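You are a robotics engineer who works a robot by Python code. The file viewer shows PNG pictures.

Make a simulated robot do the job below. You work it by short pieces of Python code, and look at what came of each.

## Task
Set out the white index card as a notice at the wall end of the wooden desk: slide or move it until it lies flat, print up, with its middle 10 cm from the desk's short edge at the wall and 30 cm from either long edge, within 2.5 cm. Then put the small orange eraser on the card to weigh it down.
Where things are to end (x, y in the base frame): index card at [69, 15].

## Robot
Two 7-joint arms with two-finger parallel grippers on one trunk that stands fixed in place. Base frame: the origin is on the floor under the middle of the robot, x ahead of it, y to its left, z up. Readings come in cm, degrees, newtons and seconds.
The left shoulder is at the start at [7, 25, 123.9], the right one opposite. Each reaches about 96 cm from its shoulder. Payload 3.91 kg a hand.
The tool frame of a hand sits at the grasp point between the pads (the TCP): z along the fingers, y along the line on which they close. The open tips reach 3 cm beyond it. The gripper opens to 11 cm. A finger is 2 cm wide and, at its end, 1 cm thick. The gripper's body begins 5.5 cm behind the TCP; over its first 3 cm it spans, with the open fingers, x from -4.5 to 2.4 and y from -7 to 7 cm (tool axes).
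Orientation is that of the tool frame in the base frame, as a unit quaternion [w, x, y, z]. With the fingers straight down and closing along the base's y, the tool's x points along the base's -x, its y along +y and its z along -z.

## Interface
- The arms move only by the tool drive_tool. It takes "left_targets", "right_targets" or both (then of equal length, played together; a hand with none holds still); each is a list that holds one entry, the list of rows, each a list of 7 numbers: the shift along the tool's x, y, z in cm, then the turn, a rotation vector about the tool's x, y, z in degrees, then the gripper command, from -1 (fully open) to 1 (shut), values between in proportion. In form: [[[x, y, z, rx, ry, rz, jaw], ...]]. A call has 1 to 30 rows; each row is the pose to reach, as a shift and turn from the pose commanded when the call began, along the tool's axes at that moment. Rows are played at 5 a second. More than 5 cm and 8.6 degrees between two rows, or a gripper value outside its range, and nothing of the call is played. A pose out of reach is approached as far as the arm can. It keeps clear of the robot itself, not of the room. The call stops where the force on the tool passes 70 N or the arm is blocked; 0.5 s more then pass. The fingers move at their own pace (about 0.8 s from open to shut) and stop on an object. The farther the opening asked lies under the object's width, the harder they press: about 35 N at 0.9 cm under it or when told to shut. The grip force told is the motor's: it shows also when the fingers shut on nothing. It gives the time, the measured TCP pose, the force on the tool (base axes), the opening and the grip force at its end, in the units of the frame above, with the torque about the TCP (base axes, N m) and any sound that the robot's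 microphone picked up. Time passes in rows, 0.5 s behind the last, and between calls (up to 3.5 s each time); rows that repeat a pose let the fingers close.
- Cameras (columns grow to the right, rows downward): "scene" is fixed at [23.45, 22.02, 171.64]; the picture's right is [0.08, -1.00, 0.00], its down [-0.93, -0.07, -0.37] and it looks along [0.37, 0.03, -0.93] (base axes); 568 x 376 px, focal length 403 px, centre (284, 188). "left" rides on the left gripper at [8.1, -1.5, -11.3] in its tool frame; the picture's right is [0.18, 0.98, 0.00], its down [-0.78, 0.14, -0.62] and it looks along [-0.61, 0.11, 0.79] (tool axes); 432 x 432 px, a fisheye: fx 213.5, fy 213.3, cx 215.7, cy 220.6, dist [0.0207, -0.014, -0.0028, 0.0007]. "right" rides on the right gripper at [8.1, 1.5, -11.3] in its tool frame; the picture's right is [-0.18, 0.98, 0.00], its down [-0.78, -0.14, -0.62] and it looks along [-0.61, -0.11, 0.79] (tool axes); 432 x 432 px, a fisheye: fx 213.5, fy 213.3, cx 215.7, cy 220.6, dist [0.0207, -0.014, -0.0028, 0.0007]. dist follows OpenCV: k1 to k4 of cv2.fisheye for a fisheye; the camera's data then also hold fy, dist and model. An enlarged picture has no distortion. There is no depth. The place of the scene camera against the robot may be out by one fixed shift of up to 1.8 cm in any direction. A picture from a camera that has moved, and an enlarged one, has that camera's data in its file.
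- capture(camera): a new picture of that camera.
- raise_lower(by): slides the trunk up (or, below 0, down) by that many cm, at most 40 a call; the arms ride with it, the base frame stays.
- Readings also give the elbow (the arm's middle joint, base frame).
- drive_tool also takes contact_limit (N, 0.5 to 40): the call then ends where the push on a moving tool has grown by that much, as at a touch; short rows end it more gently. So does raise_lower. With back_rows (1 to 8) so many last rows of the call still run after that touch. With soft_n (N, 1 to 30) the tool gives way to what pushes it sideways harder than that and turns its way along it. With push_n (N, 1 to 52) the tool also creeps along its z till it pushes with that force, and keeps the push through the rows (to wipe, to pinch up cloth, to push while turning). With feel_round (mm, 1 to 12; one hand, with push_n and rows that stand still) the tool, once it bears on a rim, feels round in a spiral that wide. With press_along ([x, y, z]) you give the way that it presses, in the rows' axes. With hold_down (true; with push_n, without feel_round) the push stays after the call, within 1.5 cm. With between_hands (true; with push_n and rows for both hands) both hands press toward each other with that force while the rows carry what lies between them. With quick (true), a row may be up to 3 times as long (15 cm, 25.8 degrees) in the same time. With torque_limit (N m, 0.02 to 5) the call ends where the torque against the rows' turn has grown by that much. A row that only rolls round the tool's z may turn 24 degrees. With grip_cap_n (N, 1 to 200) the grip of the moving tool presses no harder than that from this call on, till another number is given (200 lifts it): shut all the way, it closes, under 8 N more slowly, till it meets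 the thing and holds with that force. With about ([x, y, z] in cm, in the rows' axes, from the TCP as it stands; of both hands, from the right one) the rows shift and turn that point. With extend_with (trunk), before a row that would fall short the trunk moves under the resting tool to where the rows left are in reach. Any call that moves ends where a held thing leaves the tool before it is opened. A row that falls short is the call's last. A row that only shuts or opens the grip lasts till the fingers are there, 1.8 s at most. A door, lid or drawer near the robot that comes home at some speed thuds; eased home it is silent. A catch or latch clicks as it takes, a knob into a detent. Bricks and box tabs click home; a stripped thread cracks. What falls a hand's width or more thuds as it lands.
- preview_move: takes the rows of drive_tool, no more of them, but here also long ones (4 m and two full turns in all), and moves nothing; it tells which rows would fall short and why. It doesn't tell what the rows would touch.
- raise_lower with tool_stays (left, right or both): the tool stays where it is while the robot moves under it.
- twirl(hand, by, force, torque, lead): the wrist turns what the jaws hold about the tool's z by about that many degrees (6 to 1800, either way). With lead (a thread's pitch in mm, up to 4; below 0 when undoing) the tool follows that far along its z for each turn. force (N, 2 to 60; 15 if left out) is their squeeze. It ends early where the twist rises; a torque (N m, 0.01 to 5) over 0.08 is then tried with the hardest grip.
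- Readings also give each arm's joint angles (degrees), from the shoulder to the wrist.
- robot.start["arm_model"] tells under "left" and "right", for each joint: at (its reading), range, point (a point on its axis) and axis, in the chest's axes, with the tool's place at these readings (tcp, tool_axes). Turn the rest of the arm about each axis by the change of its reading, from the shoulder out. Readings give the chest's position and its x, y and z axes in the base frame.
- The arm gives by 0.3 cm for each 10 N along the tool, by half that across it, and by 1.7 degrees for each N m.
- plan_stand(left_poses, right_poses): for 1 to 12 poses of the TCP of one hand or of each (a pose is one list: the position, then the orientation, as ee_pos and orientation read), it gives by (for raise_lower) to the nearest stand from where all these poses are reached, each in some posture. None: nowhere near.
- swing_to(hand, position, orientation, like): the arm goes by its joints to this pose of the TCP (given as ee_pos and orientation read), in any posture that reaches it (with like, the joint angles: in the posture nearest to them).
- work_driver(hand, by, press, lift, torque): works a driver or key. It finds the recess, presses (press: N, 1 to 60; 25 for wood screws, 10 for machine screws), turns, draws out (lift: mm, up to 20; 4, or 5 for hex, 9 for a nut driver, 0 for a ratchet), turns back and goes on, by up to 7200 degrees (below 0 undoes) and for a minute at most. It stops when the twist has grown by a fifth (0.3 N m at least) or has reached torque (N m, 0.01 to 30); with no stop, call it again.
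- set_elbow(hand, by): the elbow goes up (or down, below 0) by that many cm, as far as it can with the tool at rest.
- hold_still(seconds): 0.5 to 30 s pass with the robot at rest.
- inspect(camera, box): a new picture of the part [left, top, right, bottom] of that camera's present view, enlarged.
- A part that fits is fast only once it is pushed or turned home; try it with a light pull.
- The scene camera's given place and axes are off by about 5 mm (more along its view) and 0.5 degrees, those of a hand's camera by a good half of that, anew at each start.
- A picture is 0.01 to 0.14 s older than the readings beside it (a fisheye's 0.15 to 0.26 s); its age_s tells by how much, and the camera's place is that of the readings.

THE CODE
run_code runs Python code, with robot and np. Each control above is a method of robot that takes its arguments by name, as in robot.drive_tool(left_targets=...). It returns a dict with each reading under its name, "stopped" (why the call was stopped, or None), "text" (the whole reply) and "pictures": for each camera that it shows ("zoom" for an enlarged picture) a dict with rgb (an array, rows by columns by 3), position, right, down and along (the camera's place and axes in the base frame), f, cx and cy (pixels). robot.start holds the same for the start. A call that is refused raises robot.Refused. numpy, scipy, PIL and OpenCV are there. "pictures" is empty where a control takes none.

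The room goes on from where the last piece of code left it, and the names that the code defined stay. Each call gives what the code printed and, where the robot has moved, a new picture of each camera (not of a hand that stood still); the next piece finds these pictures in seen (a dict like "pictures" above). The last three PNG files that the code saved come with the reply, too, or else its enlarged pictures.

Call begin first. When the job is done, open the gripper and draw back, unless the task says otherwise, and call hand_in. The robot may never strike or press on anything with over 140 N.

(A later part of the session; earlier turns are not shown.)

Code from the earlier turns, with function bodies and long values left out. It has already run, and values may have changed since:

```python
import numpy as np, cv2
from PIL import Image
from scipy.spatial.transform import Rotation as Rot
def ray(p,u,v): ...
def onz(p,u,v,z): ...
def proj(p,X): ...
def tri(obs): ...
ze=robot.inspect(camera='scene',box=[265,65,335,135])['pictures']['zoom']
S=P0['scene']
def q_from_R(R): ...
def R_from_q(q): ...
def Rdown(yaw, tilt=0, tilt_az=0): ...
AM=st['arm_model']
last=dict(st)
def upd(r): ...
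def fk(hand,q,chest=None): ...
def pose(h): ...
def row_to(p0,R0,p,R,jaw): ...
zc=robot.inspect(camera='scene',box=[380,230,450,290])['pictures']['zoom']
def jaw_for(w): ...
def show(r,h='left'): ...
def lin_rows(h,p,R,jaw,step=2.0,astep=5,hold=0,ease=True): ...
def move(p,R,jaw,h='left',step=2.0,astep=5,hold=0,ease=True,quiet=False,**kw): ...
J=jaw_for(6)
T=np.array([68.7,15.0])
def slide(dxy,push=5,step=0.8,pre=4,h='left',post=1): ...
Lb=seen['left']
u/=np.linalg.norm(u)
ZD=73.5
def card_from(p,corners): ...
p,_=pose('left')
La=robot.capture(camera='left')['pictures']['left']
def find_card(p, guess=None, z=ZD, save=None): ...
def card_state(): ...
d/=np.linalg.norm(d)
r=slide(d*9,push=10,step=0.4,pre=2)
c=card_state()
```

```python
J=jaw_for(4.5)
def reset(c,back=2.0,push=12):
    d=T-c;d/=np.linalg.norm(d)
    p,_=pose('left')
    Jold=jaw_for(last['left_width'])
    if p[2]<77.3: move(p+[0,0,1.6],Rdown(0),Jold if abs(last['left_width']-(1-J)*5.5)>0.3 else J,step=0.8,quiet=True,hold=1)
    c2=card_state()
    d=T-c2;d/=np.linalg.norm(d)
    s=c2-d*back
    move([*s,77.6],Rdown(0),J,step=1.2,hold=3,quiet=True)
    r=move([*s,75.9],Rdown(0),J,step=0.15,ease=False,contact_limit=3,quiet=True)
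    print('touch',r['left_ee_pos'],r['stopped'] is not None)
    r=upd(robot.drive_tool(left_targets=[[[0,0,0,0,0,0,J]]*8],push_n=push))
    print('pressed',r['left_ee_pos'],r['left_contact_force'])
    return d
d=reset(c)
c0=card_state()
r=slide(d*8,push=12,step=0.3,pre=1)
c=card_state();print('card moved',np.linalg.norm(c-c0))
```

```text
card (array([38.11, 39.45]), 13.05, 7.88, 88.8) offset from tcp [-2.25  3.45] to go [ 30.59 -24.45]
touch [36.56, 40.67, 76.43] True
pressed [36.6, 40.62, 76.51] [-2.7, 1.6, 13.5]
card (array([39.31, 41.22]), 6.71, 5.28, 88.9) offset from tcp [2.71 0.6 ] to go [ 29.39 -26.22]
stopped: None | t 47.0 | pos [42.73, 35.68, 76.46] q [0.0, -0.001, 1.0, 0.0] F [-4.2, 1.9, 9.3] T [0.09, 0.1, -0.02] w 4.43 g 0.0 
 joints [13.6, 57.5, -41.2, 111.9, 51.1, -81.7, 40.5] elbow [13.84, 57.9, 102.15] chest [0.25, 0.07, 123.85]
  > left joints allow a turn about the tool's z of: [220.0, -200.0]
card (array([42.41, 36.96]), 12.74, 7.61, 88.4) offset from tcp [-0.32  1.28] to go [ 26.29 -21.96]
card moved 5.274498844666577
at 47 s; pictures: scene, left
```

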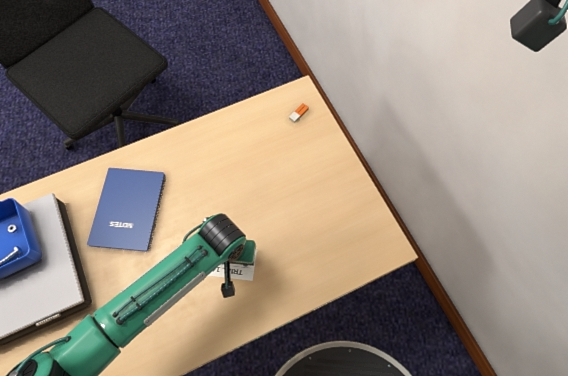

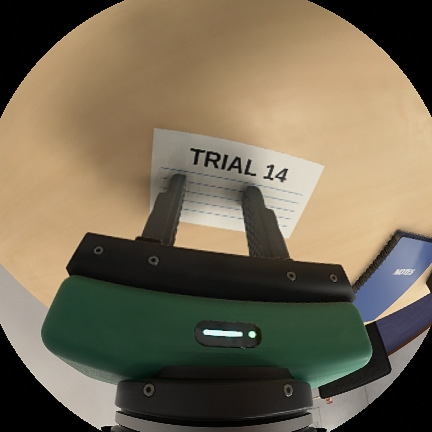

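```python
def stroke(L,back=2.0):
    global J
    p,_=pose('left')
    if p[2]<77.3: move(p+[0,0,1.6],Rdown(0),J,step=0.8,quiet=True,hold=2)
    pic=robot.capture(camera='left')['pictures']['left']
    c2,w,h,a=find_card(pic);print('card',c2,w,h,a)
    assert 12<w<13.6 and 7<h<8.3
    d=T-c2;D=np.linalg.norm(d);d/=D
    s=c2-d*back
    move([*s,77.4],Rdown(0),J,step=1.2,hold=3,quiet=True)
    r=move([*s,75.9],Rdown(0),J,step=0.15,ease=False,contact_limit=3,quiet=True)
    print('touch',r['left_ee_pos'],r['stopped'] is not None)
    r=upd(robot.drive_tool(left_targets=[[[0,0,0,0,0,0,J]]*6],push_n=11))
    r=slide(d*L,push=11,step=max(0.3,L/27),pre=1)
    return card_state()
c=stroke(11);c=stroke(11)
```

```text
card [42.48 36.94] 12.77 7.7 88.3
touch [40.8, 38.29, 76.55] True
stopped: None | t 59.3 | pos [49.12, 31.23, 76.52] q [-0.001, 0.001, 1.0, -0.001] F [-5.2, 2.6, 12.8] T [0.16, 0.06, 0.06] w 4.43 g 0.1 
 joints [22.8, 46.8, -43.7, 103.3, 48.9, -88.1, 39.0] elbow [19.39, 53.03, 98.34] chest [0.25, 0.04, 123.78]
  > left joints allow a turn about the tool's z of: [220.0, -190.0]
card (array([48.67, 32.98]), 12.87, 7.75, 88.1) offset from tcp [-0.45  1.75] to go [ 20.03 -17.98]
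card [48.77 33.01] 12.8 7.68 87.9
touch [47.21, 34.4, 76.52] True
stopped: None | t 71.8 | pos [55.23, 27.11, 76.45] q [-0.001, 0.001, 1.0, -0.001] F [-3.5, 2.6, 10.0] T [-0.19, 0.06, -0.06] w 4.42 g 0.0 
 joints [30.3, 37.5, -45.7, 93.6, 46.7, -91.1, 37.2] elbow [24.63, 48.17, 96.55] chest [0.21, 0.04, 123.72]
  > left joints allow a turn about the tool's z of: [220.0, -180.0]
card (array([54.76, 28.72]), 12.78, 7.67, 88.1) offset from tcp [-0.47  1.61] to go [ 13.94 -13.72]
at 72 s; pictures: scene, left
```

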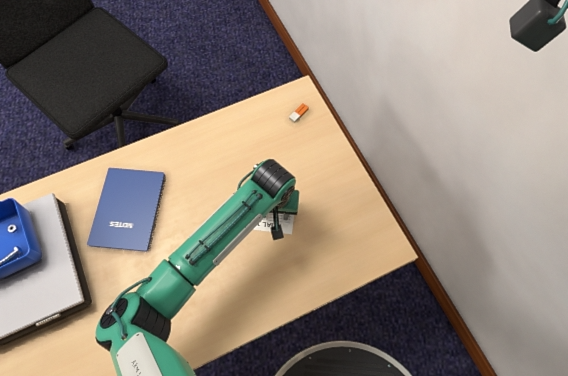

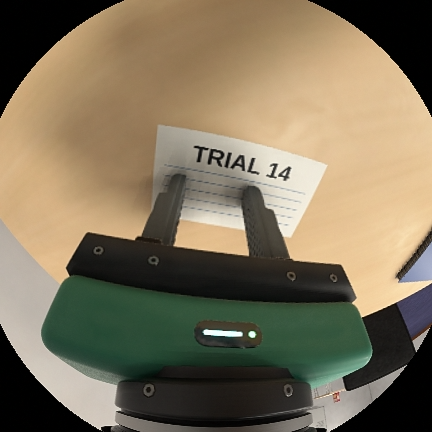

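```python
c=stroke(11);c=stroke(11)
```

```text
card [54.75 28.44] 12.71 7.64 87.9
touch [53.1, 29.76, 76.49] True
stopped: None | t 84.7 | pos [61.07, 22.13, 76.53] q [0.0, 0.0, 1.0, 0.0] F [-3.3, 3.0, 11.0] T [0.01, 0.04, -0.02] w 4.43 g 0.0 
 joints [37.2, 27.8, -47.5, 81.9, 44.1, -91.9, 35.3] elbow [29.63, 42.27, 95.65] chest [0.38, 0.15, 123.76]
  > left joints allow a turn about the tool's z of: [220.0, -180.0]
card (array([60.52, 24.42]), 12.64, 7.58, 87.3) offset from tcp [-0.55  2.29] to go [ 8.18 -9.42]
card [60.5  24.36] 12.76 7.62 87.3
touch [59.08, 25.87, 76.56] True
stopped: None | t 96.8 | pos [66.37, 17.59, 76.56] q [0.0, 0.0, 1.0, 0.0] F [-2.6, 2.8, 9.2] T [-0.06, 0.04, 0.0] w 4.42 g 0.0 
 joints [43.4, 18.7, -48.4, 68.6, 41.9, -90.6, 32.8] elbow [34.14, 36.48, 97.13] chest [0.41, 0.18, 123.83]
  > left joints allow a turn about the tool's z of: [210.0, -170.0]
card (array([65.93, 19.89]), 12.78, 7.65, 86.6) offset from tcp [-0.44  2.3 ] to go [ 2.77 -4.89]
at 97 s; pictures: scene, left
```

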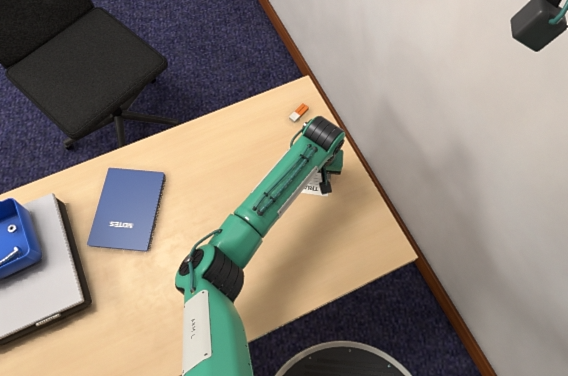

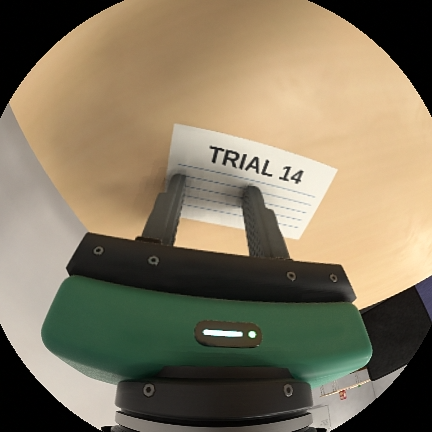

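```python
def stroke2(frac=1.0,eff=(0.75,0.57)):
    p,_=pose('left')
    if p[2]<77.3: move(p+[0,0,1.6],Rdown(0),J,step=0.8,quiet=True,hold=2)
    pic=robot.capture(camera='left')['pictures']['left']
    c2,w,h,a=find_card(pic);print('card',c2,w,h,a)
    assert 12<w<13.6 and 7<h<8.3
    D=(T-c2)*frac;Hm=D/np.array(eff)
    s=c2-(Hm-D)/2
    move([*s,77.4],Rdown(0),J,step=1.2,hold=3,quiet=True)
    r=move([*s,75.9],Rdown(0),J,step=0.15,ease=False,contact_limit=3,quiet=True)
    print('touch',r['left_ee_pos'],r['stopped'] is not None,'hand way',Hm)
    r=upd(robot.drive_tool(left_targets=[[[0,0,0,0,0,0,J]]*6],push_n=11))
    r=slide(Hm,push=11,step=0.35,pre=1)
    return card_state()
c=stroke2(0.95)
```

```text
card [66.   20.08] 12.75 7.62 86.7
touch [65.49, 21.91, 76.54] True hand way [ 3.41 -8.47]
stopped: None | t 109.2 | pos [68.89, 13.45, 76.54] q [0.0, 0.0, 1.0, 0.0] F [-3.2, 2.5, 9.4] T [0.01, 0.05, 0.02] w 4.48 g 0.7 
 joints [46.7, 12.0, -48.6, 59.9, 39.7, -89.2, 31.9] elbow [36.43, 32.19, 97.68] chest [0.33, 0.25, 123.78]
  > left joints allow a turn about the tool's z of: [210.0, -170.0]
card (array([68.27, 16.58]), 12.88, 7.71, 85.7) offset from tcp [-0.62  3.13] to go [ 0.43 -1.58]
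at 109 s; pictures: scene, left
```

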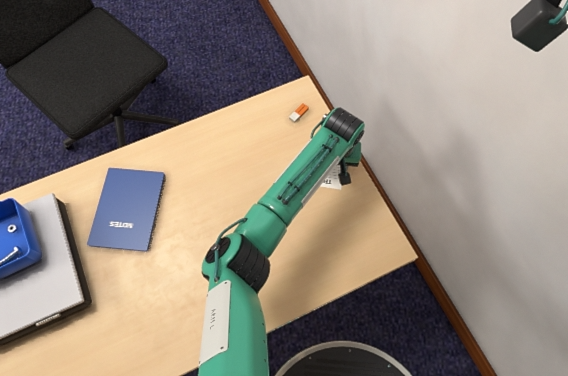

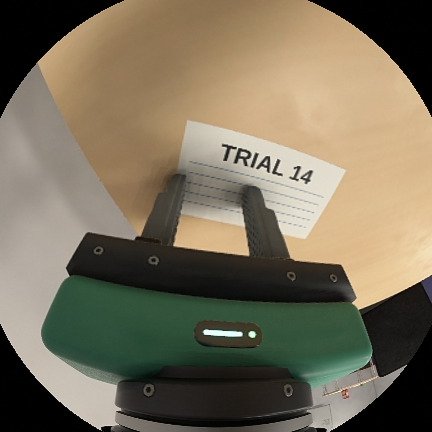

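```python
c=stroke2(1.0,eff=(0.75,0.52))
p,_=pose('left')
move(p+[0,0,1.6],Rdown(0),J,step=0.8,quiet=True,hold=1)
r=move([69,16,88],Rdown(0),-1,hold=3)
c=card_state()
```

```text
card [68.25 16.48] 12.7 7.6 85.9
touch [68.12, 17.25, 76.45] True hand way [ 0.6  -2.85]
stopped: None | t 117.4 | pos [68.71, 14.63, 76.58] q [0.0, 0.0, 1.0, 0.0] F [-1.8, 3.8, 13.3] T [-0.03, 0.07, -0.1] w 4.4 g 0.2 
 joints [45.9, 13.1, -47.6, 61.1, 39.4, -89.6, 31.3] elbow [36.04, 32.6, 97.65] chest [0.27, 0.04, 123.76]
  > left joints allow a turn about the tool's z of: [210.0, -170.0]
card (array([68.59, 15.27]), 12.73, 7.58, 85.9) offset from tcp [-0.12  0.64] to go [ 0.11 -0.27]
stopped: None | t 120.3 | pos [69.12, 15.83, 87.98] q [0.0, 0.0, 1.0, 0.004] F [0.4, 0.5, 0.8] T [0.0, 0.0, -0.03] w 10.98 g 0.1 
 joints [50.6, 16.4, -43.8, 72.4, 42.6, -103.4, 34.0] elbow [37.73, 34.85, 100.21] chest [0.44, 0.09, 123.76]
  > left joints allow a turn about the tool's z of: [210.0, -170.0]
card (array([68.45, 15.39]), 12.65, 7.57, 86.0) offset from tcp [-0.67 -0.44] to go [ 0.25 -0.39]
at 120 s; pictures: scene, left
```

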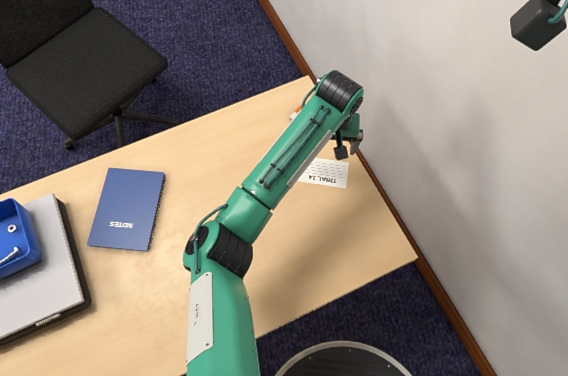

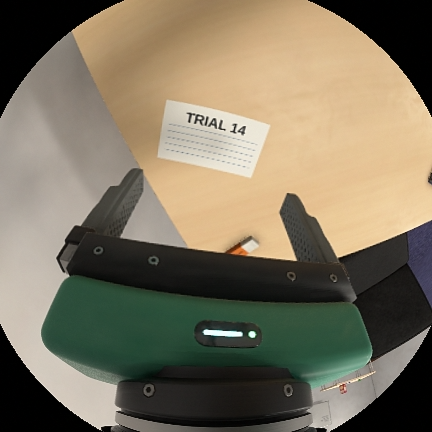

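```python
L2=seen['left']
def dist_line(c,a,b):
    d=(b-a)[:2];d/=np.linalg.norm(d);v=c-a[:2];return abs(d[0]*v[1]-d[1]*v[0])
print('short edge',dist_line(c,onz(L2,72,33,ZD),onz(L2,183,242,ZD)),'far edge',dist_line(c,onz(L2,335,252,ZD),onz(L2,430,212,ZD)))
from scipy.optimize import least_squares
def ik(h,p,R,q0,chest):
    rng=np.array(AM[h]['range'])
    def f(q):
        pp,RR,_=fk(h,q,chest)
        return np.r_[pp-p,20*Rot.from_matrix(R.T@RR).as_rotvec(),0.002*(q-q0)]
    s=least_squares(f,np.clip(q0,rng[:,0]+3,rng[:,1]-3),bounds=(rng[:,0]+2,rng[:,1]-2))
    return s.x,np.linalg.norm(s.fun[:6]),fk(h,s.x,chest)[2][3]
qn=np.array(last['left_joint angles'])
for dz in (-10,-15,-20,-25):
    for t in (15,20,25,30):
        ch=np.array(last['chest position'])+[0,0,dz]
        R=Rdown(-41,t,-41)
        tip=np.array([85.9,22.8,74.0])
        a=ik('left',tip-3*R[:,2],R,qn,ch)
        b=ik('left',np.array([68.5,15.3,74])-3*R[:,2],R,qn,ch)
        print(dz,t,'%.2f'%a[1],a[0].round(),a[2].round(),'| %.2f'%b[1],b[0].round(),b[2].round())
```

```text
short edge 10.508385860543784 far edge 28.240371908204686
-10 15 0.01 [ 71.   6. -40.  15.  49. -70. -40.] [ 45.  28. 102.] | 0.00 [ 46.  25. -47.  83.  48. -87.  -3.] [35. 40. 89.]
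-10 20 0.00 [ 65.  11. -40.  28.  51. -70. -36.] [44. 31. 99.] | 0.00 [ 44.  27. -45.  86.  48. -82.  -3.] [33. 42. 88.]
-10 25 0.00 [ 62.  14. -38.  35.  53. -68. -35.] [42. 33. 96.] | 0.00 [ 41.  28. -44.  88.  48. -77.  -3.] [32. 43. 88.]
-10 30 0.00 [ 58.  16. -36.  40.  55. -65. -36.] [41. 35. 95.] | 0.00 [ 39.  30. -43.  90.  48. -72.  -4.] [30. 44. 87.]
-15 15 0.00 [ 70.  10. -41.  27.  50. -77. -34.] [45. 30. 97.] | 0.00 [ 49.  25. -45.  86.  50. -92.  -1.] [36. 41. 86.]
-15 20 0.00 [ 66.  13. -40.  35.  52. -76. -32.] [44. 33. 94.] | 0.00 [ 46.  27. -44.  89.  50. -87.  -1.] [34. 42. 85.]
-15 25 0.00 [ 63.  16. -38.  41.  53. -73. -32.] [42. 35. 93.] | 0.00 [ 44.  28. -42.  92.  50. -83.  -2.] [33. 43. 84.]
-15 30 0.00 [ 60.  18. -36.  46.  55. -70. -32.] [41. 36. 91.] | 0.00 [ 41.  30. -41.  94.  50. -77.  -2.] [31. 44. 83.]
-20 15 0.00 [ 72.  12. -41.  32.  50. -83. -31.] [45. 32. 93.] | 0.00 [ 52.  25. -43.  88.  52. -97.  -0.] [37. 41. 82.]
-20 20 0.00 [ 68.  15. -40.  39.  52. -81. -30.] [44. 34. 91.] | 0.00 [ 50.  27. -42.  91.  52. -93.  -0.] [36. 42. 81.]
-20 25 0.00 [ 65.  17. -38.  45.  54. -78. -29.] [43. 35. 89.] | 0.00 [ 47.  28. -40.  94.  52. -88.  -0.] [34. 43. 81.]
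-20 30 0.00 [ 62.  19. -36.  50.  55. -75. -29.] [42. 37. 87.] | 0.00 [ 45.  30. -39.  96.  51. -83.  -1.] [33. 44. 80.]
-25 15 0.00 [ 75.  12. -41.  35.  51. -87. -29.] [45. 32. 90.] | 0.00 [  56.   25.  -42.   89.   54. -102.    1.] [38. 40. 79.]
-25 20 0.00 [ 71.  15. -39.  42.  52. -85. -28.] [44. 34. 88.] | 0.00 [ 53.  26. -40.  93.  54. -98.   1.] [37. 41. 78.]
-25 25 0.00 [ 68.  18. -37.  47.  54. -82. -27.] [43. 36. 86.] | 0.00 [ 51.  28. -38.  95.  54. -93.   1.] [36. 42. 77.]
-25 30 0.00 [ 65.  19. -35.  52.  55. -79. -27.] [42. 37. 84.] | 0.00 [ 48.  29. -37.  98.  53. -89.   1.] [35. 43. 76.]
at 120 s; pictures: none, as the robot has not moved
```

```python
RE=Rdown(-41,22,-41)
J2=jaw_for(6)
r=move([73,22,90],RE,J2,astep=4,hold=1)
r=upd(robot.raise_lower(by=-12,tool_stays='left'));show(r);print(r['right_ee_pos'],r['right_elbow'],r['right_contact_force'])
```

```text
stopped: None | t 123.1 | pos [72.97, 22.14, 90.08] q [0.18, 0.343, 0.919, -0.071] F [0.6, 0.2, 0.5] T [0.0, 0.0, 0.0] w 6.05 g 0.0 
 joints [48.2, 28.9, -41.7, 78.4, 53.7, -80.7, -11.8] elbow [34.71, 43.51, 101.19] chest [0.51, 0.15, 123.89]
  > left joints allow a turn about the tool's z of: [170.0, -230.0]
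stopped: None | t 125.5 | pos [72.91, 22.13, 90.12] q [0.179, 0.343, 0.919, -0.07] F [0.3, -0.2, 0.3] T [0.0, 0.01, 0.01] w 6.05 g 0.1 
 joints [56.6, 29.9, -39.6, 83.2, 58.0, -91.9, -7.6] elbow [37.1, 43.71, 94.06] chest [0.42, 0.08, 112.13]
[60.02, 4.87, 134.32] [40.15, -28.86, 134.6] [0.2, -0.4, -0.3]
at 125 s; pictures: scene, right, left
```

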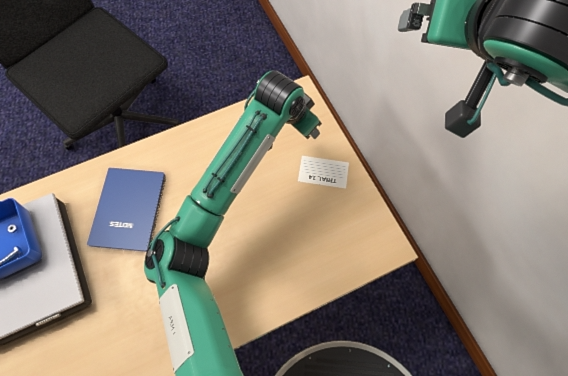

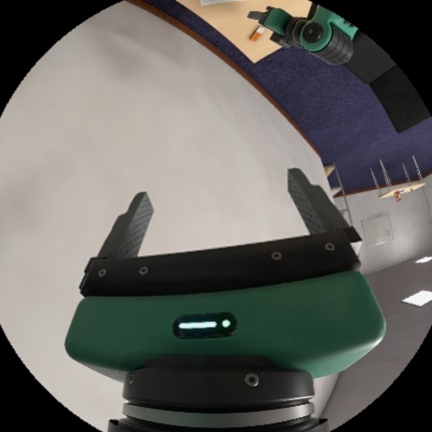

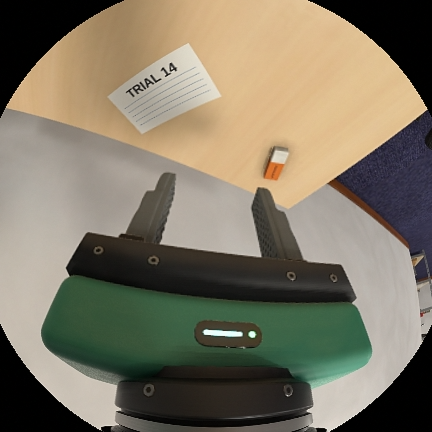

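```python
L3=seen['left'];S3=seen['scene']
zcard=robot.inspect(camera='scene',box=[285,140,365,205])['pictures']['zoom']
cs_=find_card(zcard,[68.5,15]);print('scene',cs_)
A=onz(zc,303,171,ZD);B=onz(ze,329,55,ZD)
print('scene: to short edge',dist_line(cs_[0],A,B),'near',dist_line(cs_[0],A,onz(S,545/3,1127/3,ZD)),'far',dist_line(cs_[0],B,onz(S,0,582/3,ZD)))
print('left',find_card(L3,[68.5,15]))
ze3=robot.inspect(camera='left',box=[240,135,320,215])['pictures']['zoom']
```

```text
scene (array([68.2 , 15.07]), 12.73, 7.59, 85.4)
scene: to short edge 10.355996725722987 near 30.40451975891144 far 29.75291666441362
left (array([68.57, 15.29]), 12.62, 7.51, 85.8)
at 125 s; pictures: 107_zoom.png, 108_zoom.png
```

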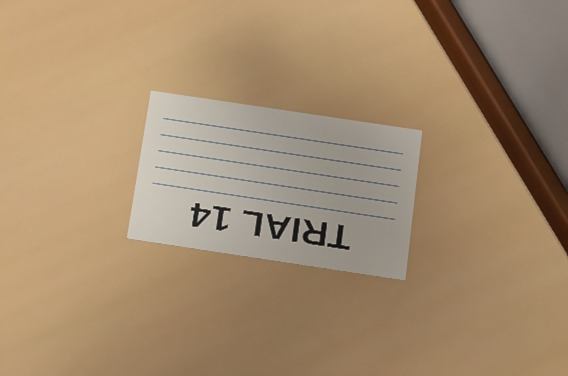

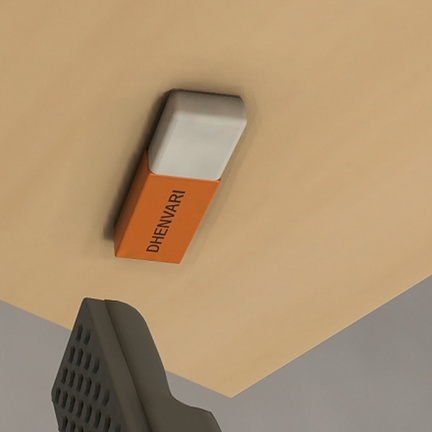

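```python
for z in (74.5,74.7,74.9):
    pts=np.array([onz(ze3,u,v,z) for u,v in [(149,174),(221,181),(180,264),(115,256),(176,112),(246,119)]])
    print(z,pts[:,:2].tolist())
    a=(pts[4]+pts[5])/2;b=(pts[2]+pts[3])/2
    print('mid',(a+b)/2,'len',np.linalg.norm(a-b),'w',np.linalg.norm(pts[0]-pts[1]),'az',np.degrees(np.arctan2(*(b-a)[1::-1])))
print('corner',onz(ze3,231,398,ZD))
print('bottom-near',onz(ze3,172,89,ZD),onz(ze3,243,98,ZD))
E=np.array([86.1,22.9])
tip=np.r_[E,79.0]
r=move(tip-3*RE[:,2],RE,jaw_for(5.5),step=1.5,hold=3)
ze4=robot.inspect(camera='left',box=[150,100,290,240])['pictures']['zoom']
```

```text
74.5 [[84.94761854736598, 22.780583550452185], [86.22835127966971, 24.63242681772931], [89.38904846400254, 22.393217501589373], [88.02023196300846, 20.565975498193758], [83.01566247111356, 24.21757843890245], [84.17965849779975, 25.892191917131505]]
mid [86.15 23.27 74.5 ] len 6.234094247350419 w 2.2515771845872403 az -34.995053521726774
74.7 [[84.75901569415393, 22.831034409762196], [86.02862612743637, 24.666795668639175], [89.16187479084577, 22.447032373481782], [87.80494553692935, 20.63565873312043], [82.84383735195496, 24.255549967874206], [83.99772485908677, 25.915620558754334]]
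mid [85.95 23.31 74.7 ] len 6.179955348111592 w 2.2320237570181027 az -34.99505352172681
74.9 [[84.5704128409419, 22.88148526907221], [85.82890097520301, 24.701164519549035], [88.93470111768899, 22.50084724537419], [87.58965911085026, 20.7053419680471], [82.67201223279635, 24.293521496845962], [83.8157912203738, 25.939049200377163]]
mid [85.75 23.36 74.9 ] len 6.125816448872764 w 2.2124703294489434 az -34.99505352172684
corner [99.84 21.5  73.5 ]
bottom-near [83.01 24.18 73.5 ] [84.28 25.89 73.5 ]
stopped: None | t 128.6 | pos [85.27, 23.55, 81.82] q [0.178, 0.343, 0.92, -0.067] F [-0.5, 0.1, 0.0] T [0.01, -0.01, 0.01] w 5.51 g 0.0 
 joints [66.0, 15.9, -42.1, 40.8, 54.9, -76.2, -29.3] elbow [43.41, 34.7, 97.53] chest [0.46, 0.06, 112.13]
  > left joints allow a turn about the tool's z of: [140.0, -210.0]
at 129 s; pictures: scene, left, 110_zoom.png
```

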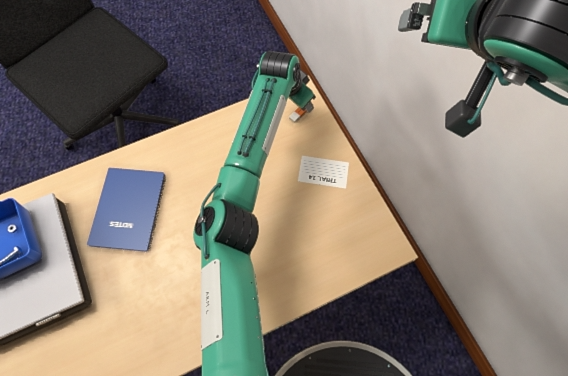

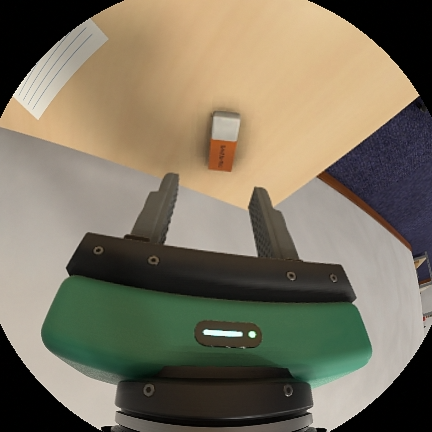

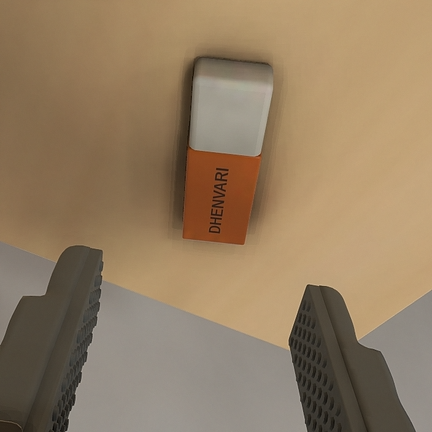

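```python
a3=[(149,174),(221,181),(180,264),(115,256)]
a4=[(189,149),(261,157),(244,244),(183,238)]
for a,b in zip(a3,a4): print(tri([(ze3,*a),(ze4,*b)]))
for z in (74.6,74.8):
    pts=np.array([onz(ze4,u,v,z) for u,v in a4+[(194,76),(273,84)]])
    a=(pts[4]+pts[5])/2;b=(pts[2]+pts[3])/2
    print('mid',(a+b)/2,'len',np.linalg.norm(a-b),'w',np.linalg.norm(pts[0]-pts[1]),'az',np.degrees(np.arctan2(*(b-a)[1::-1])))
```

```text
(array([84.15, 23.02, 75.28]), [0.05280809297491285, 0.05280809297492664])
(array([85.3 , 24.81, 75.4 ]), [0.030969157167891913, 0.030969157167878868])
(array([88.31, 22.67, 75.37]), [0.06310876300881538, 0.06310876300881936])
(array([87.19, 20.85, 75.22]), [0.042616291505639885, 0.042616291505643306])
mid [85.77 23.2  74.6 ] len 6.195905380475975 w 2.231123394124038 az -35.372572344316076
mid [85.63 23.29 74.8 ] len 6.112006864829725 w 2.200911838347145 az -35.372572344316026
at 129 s; pictures: none, as the robot has not moved
```

```python
RE=Rdown(-35.3,22,-35.3)
dirE=np.array([np.cos(np.radians(-35.3)),np.sin(np.radians(-35.3))])
E=np.array([85.75,23.25])+0.15*dirE
J3=jaw_for(4.8)
r=move(np.r_[E,76.5]-3*RE[:,2],RE,J3,step=1,astep=2,hold=3)
r=move(np.r_[E,74.9]-3*RE[:,2],RE,J3,step=0.5,hold=2,contact_limit=4)
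r=move(np.r_[E,73.4]-3*RE[:,2],RE,J3,step=0.12,ease=False,contact_limit=2.5)
p,R=pose('left');print('tip',p+3*R[:,2])
ze5=robot.inspect(camera='left',box=[150,110,290,250])['pictures']['zoom']
```

```text
stopped: None | t 129.9 | pos [84.88, 23.96, 79.19] q [0.183, 0.3, 0.934, -0.058] F [-0.1, 0.0, 0.8] T [0.01, -0.04, 0.02] w 4.84 g 0.1 
 joints [63.2, 16.5, -42.1, 42.6, 52.6, -73.4, -23.6] elbow [42.18, 35.47, 95.84] chest [0.46, 0.06, 112.13]
  > left joints allow a turn about the tool's z of: [150.0, -210.0]
stopped: None | t 131.3 | pos [84.93, 23.71, 77.55] q [0.181, 0.297, 0.936, -0.059] F [0.7, 0.5, 0.0] T [0.01, -0.01, -0.01] w 4.84 g 0.1 
 joints [62.8, 15.5, -42.2, 40.4, 52.2, -71.7, -24.0] elbow [42.4, 34.39, 95.68] chest [0.46, 0.06, 112.13]
  > left joints allow a turn about the tool's z of: [150.0, -210.0]
stopped: stopped in row 12 (left hand): the force on the tool changed by as much as was asked; the commanded pose now lies on the row's line, as far along as the tool got | t 134.2 | pos [84.9, 23.93, 76.68] q [0.181, 0.296, 0.936, -0.058] F [-1.1, 0.6, 1.6] T [0.02, 0.02, 0.03] w 4.84 g 0.0 
 joints [62.6, 15.1, -42.1, 38.9, 52.1, -70.6, -24.8] elbow [42.41, 34.08, 95.33] chest [0.42, 0.06, 112.13]
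  > left joints allow a turn about the tool's z of: [150.0, -210.0]
  > stopped in row 12 (left hand): the force on the tool changed by as much as was asked; the commanded pose now lies on the row's line, as far along as the tool got
tip [85.81 23.28 73.9 ]
at 134 s; pictures: scene, left, 115_zoom.png
```

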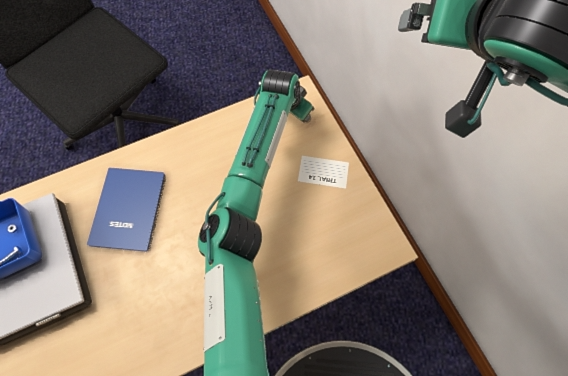

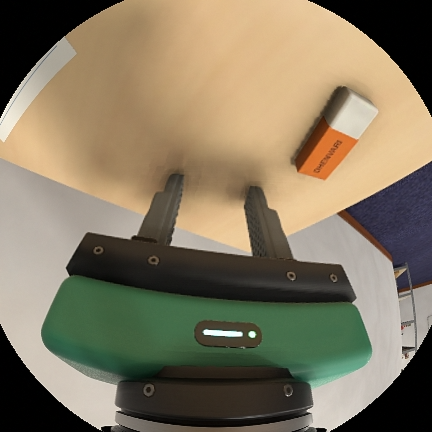

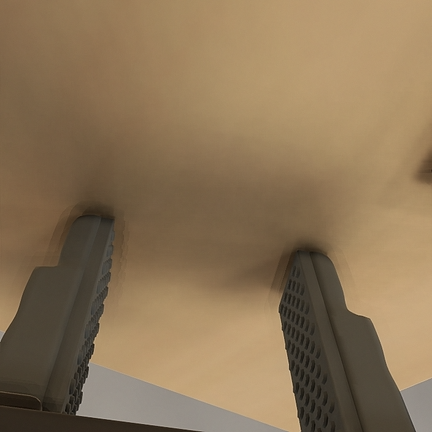

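```python
L5=seen['left']
ze5=robot.inspect(camera='left',box=[280,70,400,190])['pictures']['zoom']
p,R=pose('left')
r=move(p+[0,0,1],RE,J3,step=0.5,quiet=True)
r=move([81,27,83],RE,J3,step=1.5,hold=3)
ze6=robot.inspect(camera='left',box=[160,80,320,240])['pictures']['zoom']
print(find_card(robot.capture(camera='scene')['pictures']['scene'],[68.5,15]))
```

```text
stopped: None | t 137.3 | pos [80.92, 27.04, 82.96] q [0.185, 0.295, 0.936, -0.056] F [-0.4, 0.6, 0.5] T [-0.01, -0.02, -0.01] w 4.83 g 0.0 
 joints [58.9, 24.7, -39.7, 59.7, 53.3, -80.8, -17.6] elbow [39.33, 40.53, 94.46] chest [0.44, 0.09, 112.13]
  > left joints allow a turn about the tool's z of: [160.0, -230.0]
(array([68.28, 15.16]), 12.59, 7.48, 85.6)
at 137 s; pictures: scene, left, 117_zoom.png, 120_zoom.png
```

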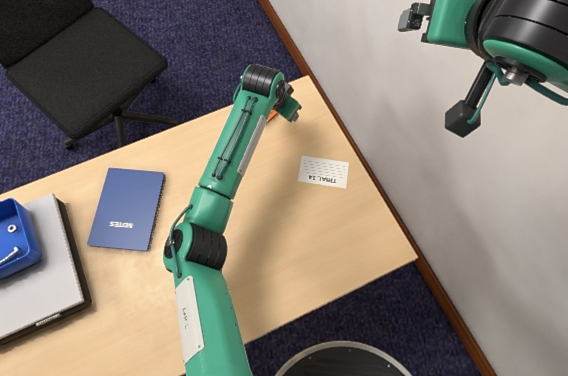

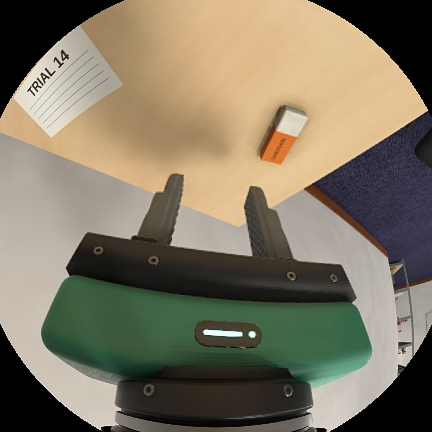

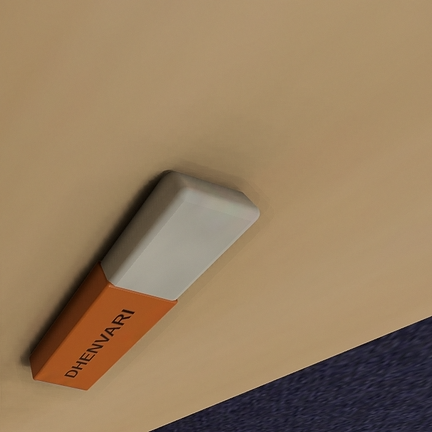

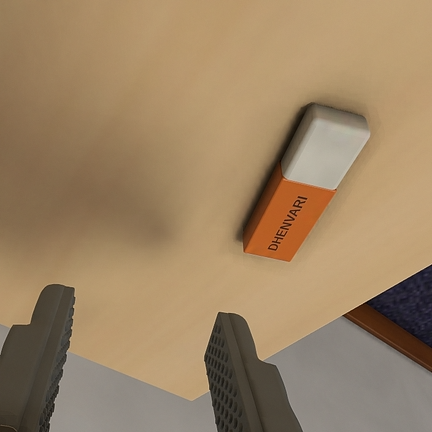

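```python
a5=[(110,283),(178,301),(87,390),(33,379)]
a6=[(283,178),(335,191),(291,262),(245,252)]
for a,b in zip(a5,a6): print(tri([(ze5,*a),(ze6,*b)]))
def eraser_from(p,pts,z=74.7):
    P=np.array([onz(p,u,v,z) for u,v in pts])
    a=(P[0]+P[1])/2;b=(P[2]+P[3])/2;d=(b-a)/np.linalg.norm(b-a)
    mid=b-d*3.07
    az=np.degrees(np.arctan2(d[1],d[0]))
    print('mid',mid,'az %.1f'%az,'sleeve %.2f'%np.linalg.norm(b-a),'w %.2f'%np.linalg.norm(P[0]-P[1]))
    return mid[:2],az
eraser_from(ze4,a4);eraser_from(ze5,a5);Em,az=eraser_from(ze6,a6)
RE=Rdown(az,22,az)
dirE=np.array([np.cos(np.radians(az)),np.sin(np.radians(az))])
E=Em+0.15*dirE
J3=jaw_for(5.5)
r=move(np.r_[E,77.0]-3*RE[:,2],RE,J3,step=1,astep=2,hold=3)
ze7=robot.inspect(camera='left',box=[150,100,290,240])['pictures']['zoom']
```

```text
(array([81.72, 31.59, 75.25]), [0.00672384302438626, 0.00672384302439074])
(array([82.92, 33.21, 75.32]), [0.011219649353585898, 0.01121964935358453])
(array([86.17, 31.1 , 75.04]), [0.007329151978393448, 0.00732915197840005])
(array([84.92, 29.37, 74.98]), [0.0062970237246139085, 0.006297023724631146])
mid [85.72 23.25 74.7 ] az -35.6 sleeve 3.81 w 2.22
mid [83.46 32.12 74.7 ] az -37.0 sleeve 3.88 w 2.21
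mid [83.36 31.99 74.7 ] az -35.8 sleeve 3.77 w 2.14
stopped: None | t 139.7 | pos [82.63, 32.64, 79.68] q [0.184, 0.303, 0.933, -0.061] F [0.8, 0.8, -0.5] T [0.0, -0.01, -0.02] w 5.54 g 0.1 
 joints [60.0, 24.9, -38.3, 48.4, 55.5, -76.5, -28.6] elbow [39.83, 40.73, 95.25] chest [0.44, 0.1, 112.13]
  > left joints allow a turn about the tool's z of: [140.0, -210.0]
at 140 s; pictures: scene, left, 124_zoom.png
```

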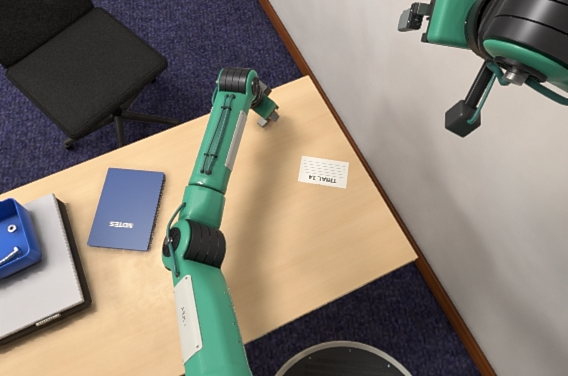

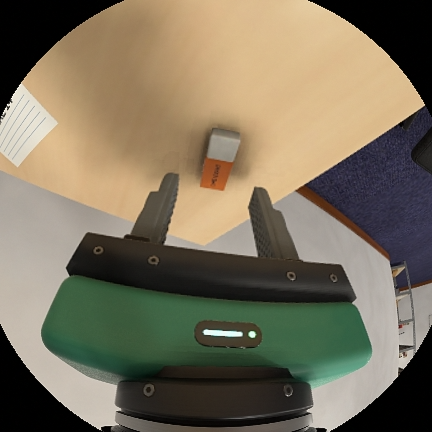

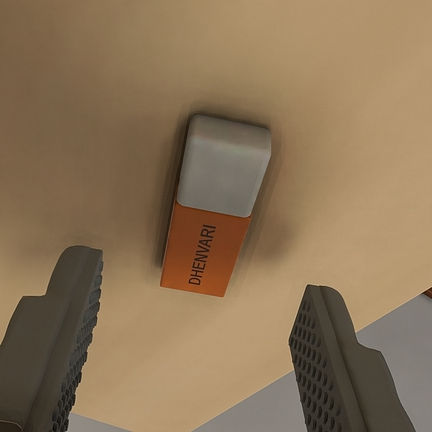

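```python
Em,az=eraser_from(ze7,[(176,205),(251,217),(224,297),(160,286)])
E=Em+0.15*dirE
r=move(np.r_[E,75.2]-3*RE[:,2],RE,J3,step=0.5,hold=2,contact_limit=4)
r=move(np.r_[E,74.15]-3*RE[:,2],RE,J3,step=0.15,ease=False,hold=2,contact_limit=3)
p,R=pose('left');print('tip',p+3*R[:,2])
```

```text
mid [83.33 32.03 74.7 ] az -36.8 sleeve 3.84 w 2.22
stopped: None | t 141.0 | pos [82.48, 32.48, 78.24] q [0.181, 0.301, 0.934, -0.057] F [1.1, -1.0, 0.3] T [-0.01, -0.02, 0.0] w 5.54 g 0.1 
 joints [59.1, 24.3, -38.5, 47.6, 54.7, -75.0, -28.5] elbow [39.55, 40.23, 94.37] chest [0.45, 0.1, 112.13]
  > left joints allow a turn about the tool's z of: [140.0, -210.0]
stopped: None | t 143.4 | pos [82.62, 32.69, 76.74] q [0.176, 0.3, 0.936, -0.06] F [0.7, 0.7, -0.5] T [-0.05, -0.01, -0.02] w 5.54 g 0.1 
 joints [59.0, 23.6, -38.5, 45.2, 54.8, -74.0, -29.8] elbow [39.68, 39.61, 94.26] chest [0.45, 0.09, 112.13]
  > left joints allow a turn about the tool's z of: [140.0, -210.0]
tip [83.5  32.04 73.95]
at 143 s; pictures: scene, left
```

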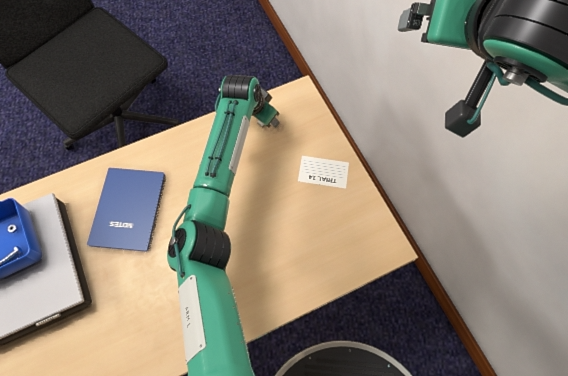

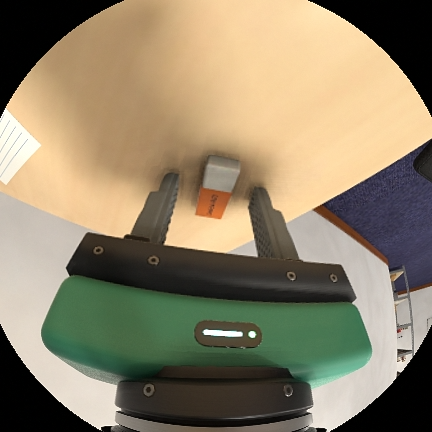

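```python
r=upd(robot.drive_tool(left_targets=[[[0,0,0,0,0,0,jaw_for(3.2)]]*3+[[0,0,0,0,0,0,1]]*7],grip_cap_n=15));show(r)
p,R=pose('left');pg=p.copy();Rg=R.copy()
if 1.7<r['left_width']<2.6:
    r=move(p+[0,0,4],None,1,step=0.6,hold=2)
zg=robot.inspect(camera='left',box=[150,110,290,250])['pictures']['zoom']
```

```text
stopped: None | t 147.2 | pos [82.59, 32.65, 76.73] q [0.178, 0.301, 0.935, -0.059] F [0.0, 0.7, 0.7] T [0.03, 0.02, -0.03] w 2.11 g 13.4 
 joints [58.9, 23.6, -38.4, 45.4, 54.7, -74.0, -29.7] elbow [39.62, 39.94, 94.11] chest [0.43, 0.09, 112.13]
  > left joints allow a turn about the tool's z of: [140.0, -210.0]
stopped: None | t 149.1 | pos [82.62, 32.6, 80.71] q [0.179, 0.301, 0.935, -0.06] F [0.5, -0.4, -0.1] T [0.02, 0.0, -0.01] w 2.11 g 12.9 
 joints [60.6, 24.8, -37.8, 48.9, 54.8, -78.1, -27.7] elbow [39.7, 40.91, 95.35] chest [0.45, 0.1, 112.13]
  > left joints allow a turn about the tool's z of: [140.0, -210.0]
at 149 s; pictures: scene, left, 131_zoom.png
```

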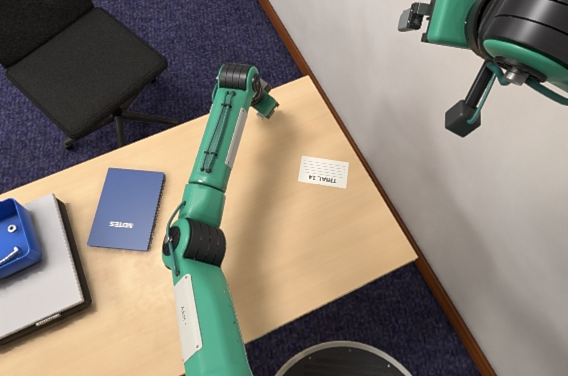

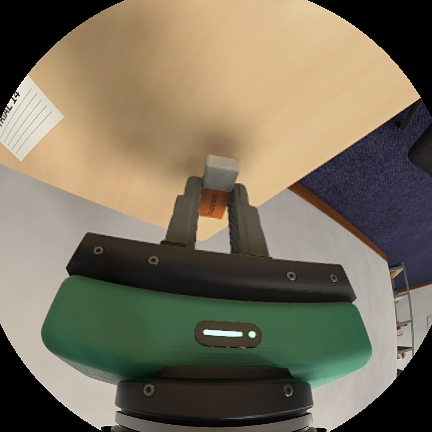

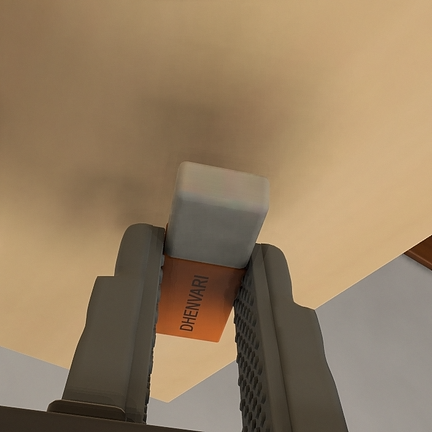

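```python
off=Rg.T@(np.r_[Em,73.5]-pg)   # bottom middle of the eraser in the tool frame
Rp=Rot.from_euler('z',-94.2+36.0,degrees=True).as_matrix()@Rg
goal=np.array([68.55+0.5,15.25,73.53])
pp=goal-Rp@off;print(pp)
qn=np.array(last['left_joint angles'])
print(ik('left',pp,Rp,qn,np.array(last['chest position'])))
rows=lin_rows('left',pp+[0,0,3.5],Rp,1,step=1.2,astep=3)
print(len(rows),robot.preview_move(left_targets=[rows])['text'])
r=move(pp+[0,0,3.5],Rp,1,step=1.2,astep=3,hold=2)
zp=robot.inspect(camera='left',box=[110,60,330,280])['pictures']['zoom']
```

```text
[69.18 16.21 76.76]
(array([ 51.5 ,  23.97, -45.87,  70.55,  67.83, -89.31, -63.23]), np.float64(0.00048509329777199724), array([36.92, 39.86, 90.12]))
20 every row is in reach
stopped: None | t 153.6 | pos [69.23, 16.24, 80.19] q [0.128, 0.718, 0.67, -0.138] F [-0.3, 0.5, -0.3] T [-0.01, -0.01, -0.01] w 2.11 g 13.1 
 joints [53.1, 25.0, -44.9, 74.4, 68.9, -92.6, -60.3] elbow [37.49, 40.69, 91.11] chest [0.55, 0.09, 111.95]
  > left joints allow a turn about the tool's z of: [110.0, -250.0]
at 154 s; pictures: scene, left, 135_zoom.png
```

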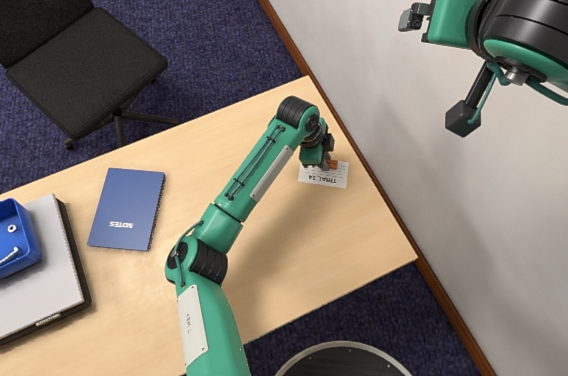

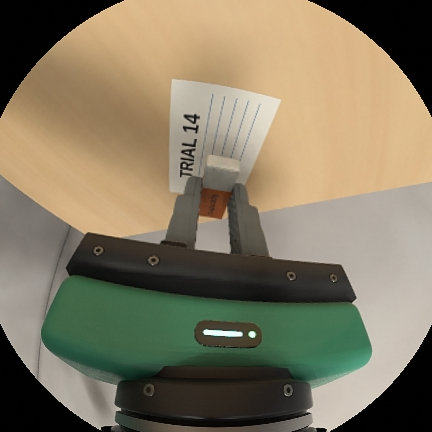

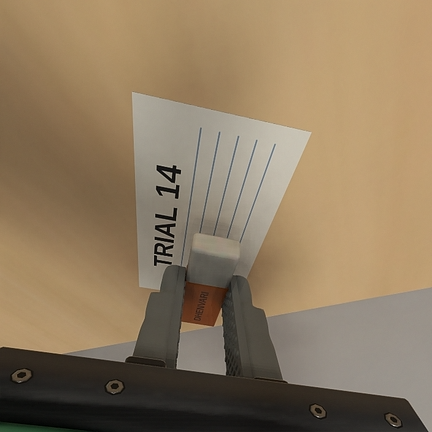

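```python
r=move(pp+[0,0,1.1],Rp,1,step=0.5,hold=2,contact_limit=4)
r=move(pp+[0,0,-0.4],Rp,1,step=0.1,ease=False,contact_limit=2.5)
r=upd(robot.hold_still(seconds=0.8));show(r)
```

```text
stopped: None | t 155.2 | pos [69.04, 16.14, 77.92] q [0.128, 0.718, 0.67, -0.138] F [-0.1, -0.7, -0.8] T [0.02, 0.0, -0.03] w 2.11 g 13.2 
 joints [51.7, 24.6, -45.3, 73.2, 68.1, -90.7, -61.6] elbow [36.78, 40.27, 90.43] chest [0.55, 0.09, 111.95]
  > left joints allow a turn about the tool's z of: [110.0, -270.0]
stopped: stopped in row 15 (left hand): the force on the tool changed by as much as was asked; the commanded pose now lies on the row's line, as far along as the tool got | t 158.7 | pos [69.03, 16.2, 76.64] q [0.124, 0.719, 0.67, -0.137] F [0.9, -0.6, 0.4] T [-0.04, -0.02, -0.05] w 2.11 g 13.0 
 joints [51.3, 24.3, -45.7, 72.1, 67.5, -89.9, -62.3] elbow [36.62, 40.45, 90.33] chest [0.54, 0.08, 111.95]
  > left joints allow a turn about the tool's z of: [110.0, -270.0]
  > stopped in row 15 (left hand): the force on the tool changed by as much as was asked; the commanded pose now lies on the row's line, as far along as the tool got
stopped: None | t 159.5 | pos [69.03, 16.2, 76.64] q [0.124, 0.719, 0.67, -0.137] F [0.4, -0.4, 0.5] T [-0.04, 0.01, 0.04] w 2.11 g 12.9 
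 joints [51.3, 24.4, -45.7, 72.1, 67.5, -89.9, -62.3] elbow [36.62, 40.45, 90.33] chest [0.54, 0.08, 111.95]
at 160 s; pictures: scene, left
```

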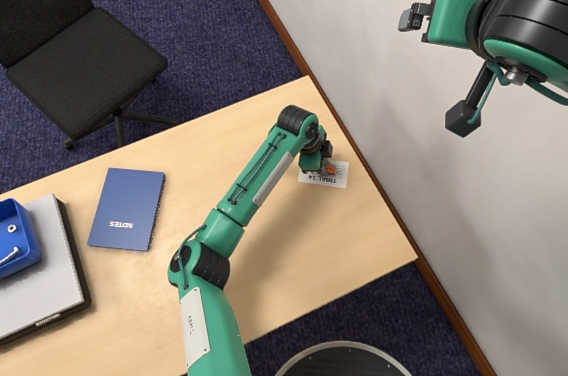

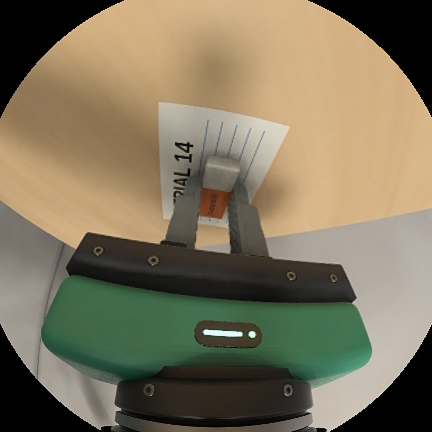

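```python
p,R=pose('left')
up=R.T@np.array([0,0,0.08])
rows=[[*map(float,up),0,0,0,jaw_for(w)] for w in (2.2,2.6,3.0,3.4,3.7,3.7,3.7)]
r=upd(robot.drive_tool(left_targets=[rows]));show(r)
r=move(p+[0,0,2.5],R,jaw_for(3.7),step=0.5,quiet=True)
r=move(p+[0,0,12],R,-1,step=1.5,hold=2)
```

```text
stopped: None | t 161.7 | pos [69.03, 16.17, 76.65] q [0.125, 0.718, 0.67, -0.139] F [-0.5, 0.0, -0.9] T [0.03, -0.03, 0.0] w 3.75 g 0.1 
 joints [51.3, 24.2, -45.6, 71.8, 67.8, -90.0, -62.4] elbow [37.21, 39.97, 89.96] chest [0.55, 0.09, 111.95]
  > left joints allow a turn about the tool's z of: [110.0, -270.0]
stopped: None | t 165.0 | pos [69.05, 16.09, 88.65] q [0.127, 0.719, 0.67, -0.134] F [0.0, -0.9, 0.3] T [-0.02, 0.05, 0.0] w 10.95 g 0.0 
 joints [58.5, 25.3, -42.7, 78.4, 71.3, -100.1, -55.3] elbow [39.28, 40.87, 93.98] chest [0.56, 0.09, 111.95]
  > left joints allow a turn about the tool's z of: [110.0, -230.0]
at 165 s; pictures: scene, left
```

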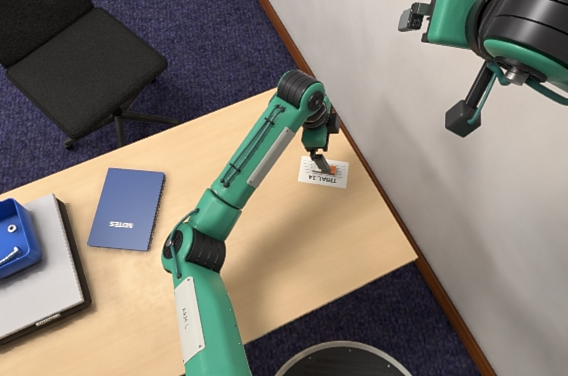

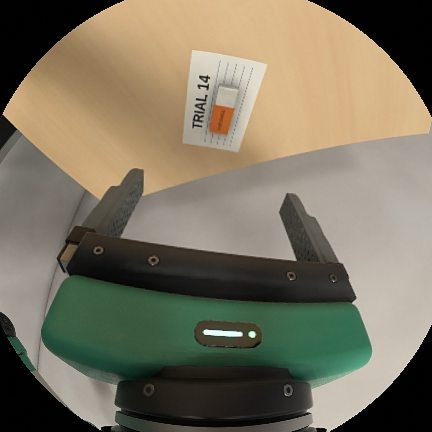

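```python
print('left cam',find_card(seen['left'],[68.5,15]))
r=upd(robot.raise_lower(by=12));show(r)
r=move([50,40,98],Rdown(-30,10,-30),-1,step=2,astep=4,hold=1)
r=upd(robot.hold_still(seconds=5));print(r['text'].splitlines()[-3:],r['right_elbow'])
zf=robot.inspect(camera='scene',box=[285,140,365,205])['pictures']['zoom']
cf=find_card(zf,[68.5,15]);print('scene',cf)
print('to short edge',dist_line(cf[0],A,B),'near',dist_line(cf[0],A,onz(S,545/3,1127/3,ZD)),'far',dist_line(cf[0],B,onz(S,0,582/3,ZD)))
```

```text
left cam (array([68.64, 15.59]), 12.6, 7.54, 85.9)
stopped: None | t 167.0 | pos [69.15, 16.06, 100.51] q [0.127, 0.718, 0.671, -0.135] F [-0.6, 1.1, 0.0] T [0.01, -0.02, 0.0] w 10.95 g 0.1 
 joints [58.7, 25.3, -43.0, 78.2, 71.5, -99.8, -55.3] elbow [38.99, 40.89, 106.23] chest [0.48, 0.15, 124.01]
stopped: None | t 171.1 | pos [49.85, 40.13, 98.31] q [0.086, 0.26, 0.962, -0.022] F [-0.6, -0.2, -0.3] T [0.0, 0.01, 0.02] w 10.95 g 0.1 
 joints [24.7, 64.4, -22.1, 117.4, 70.1, -94.4, 4.8] elbow [16.01, 60.83, 108.6] chest [0.55, 0.25, 123.87]
  > left joints allow a turn about the tool's z of: [180.0, -170.0]
['trunk travel left (down, up): [-67.5, 26.5]', 'chest position: [0.53, 0.25, 123.87]', 'chest axes: [[1.0, 0.0, -0.0034], [0.0, 1.0, -0.0017], [0.0034, 0.0017, 1.0]]'] [40.33, -28.64, 146.21]
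scene (array([68.19, 15.06]), 12.75, 7.59, 85.3)
to short edge 10.356613405356132 near 30.394949116679296 far 29.762493182703842
at 176 s; pictures: scene, right, left, 148_zoom.png
```

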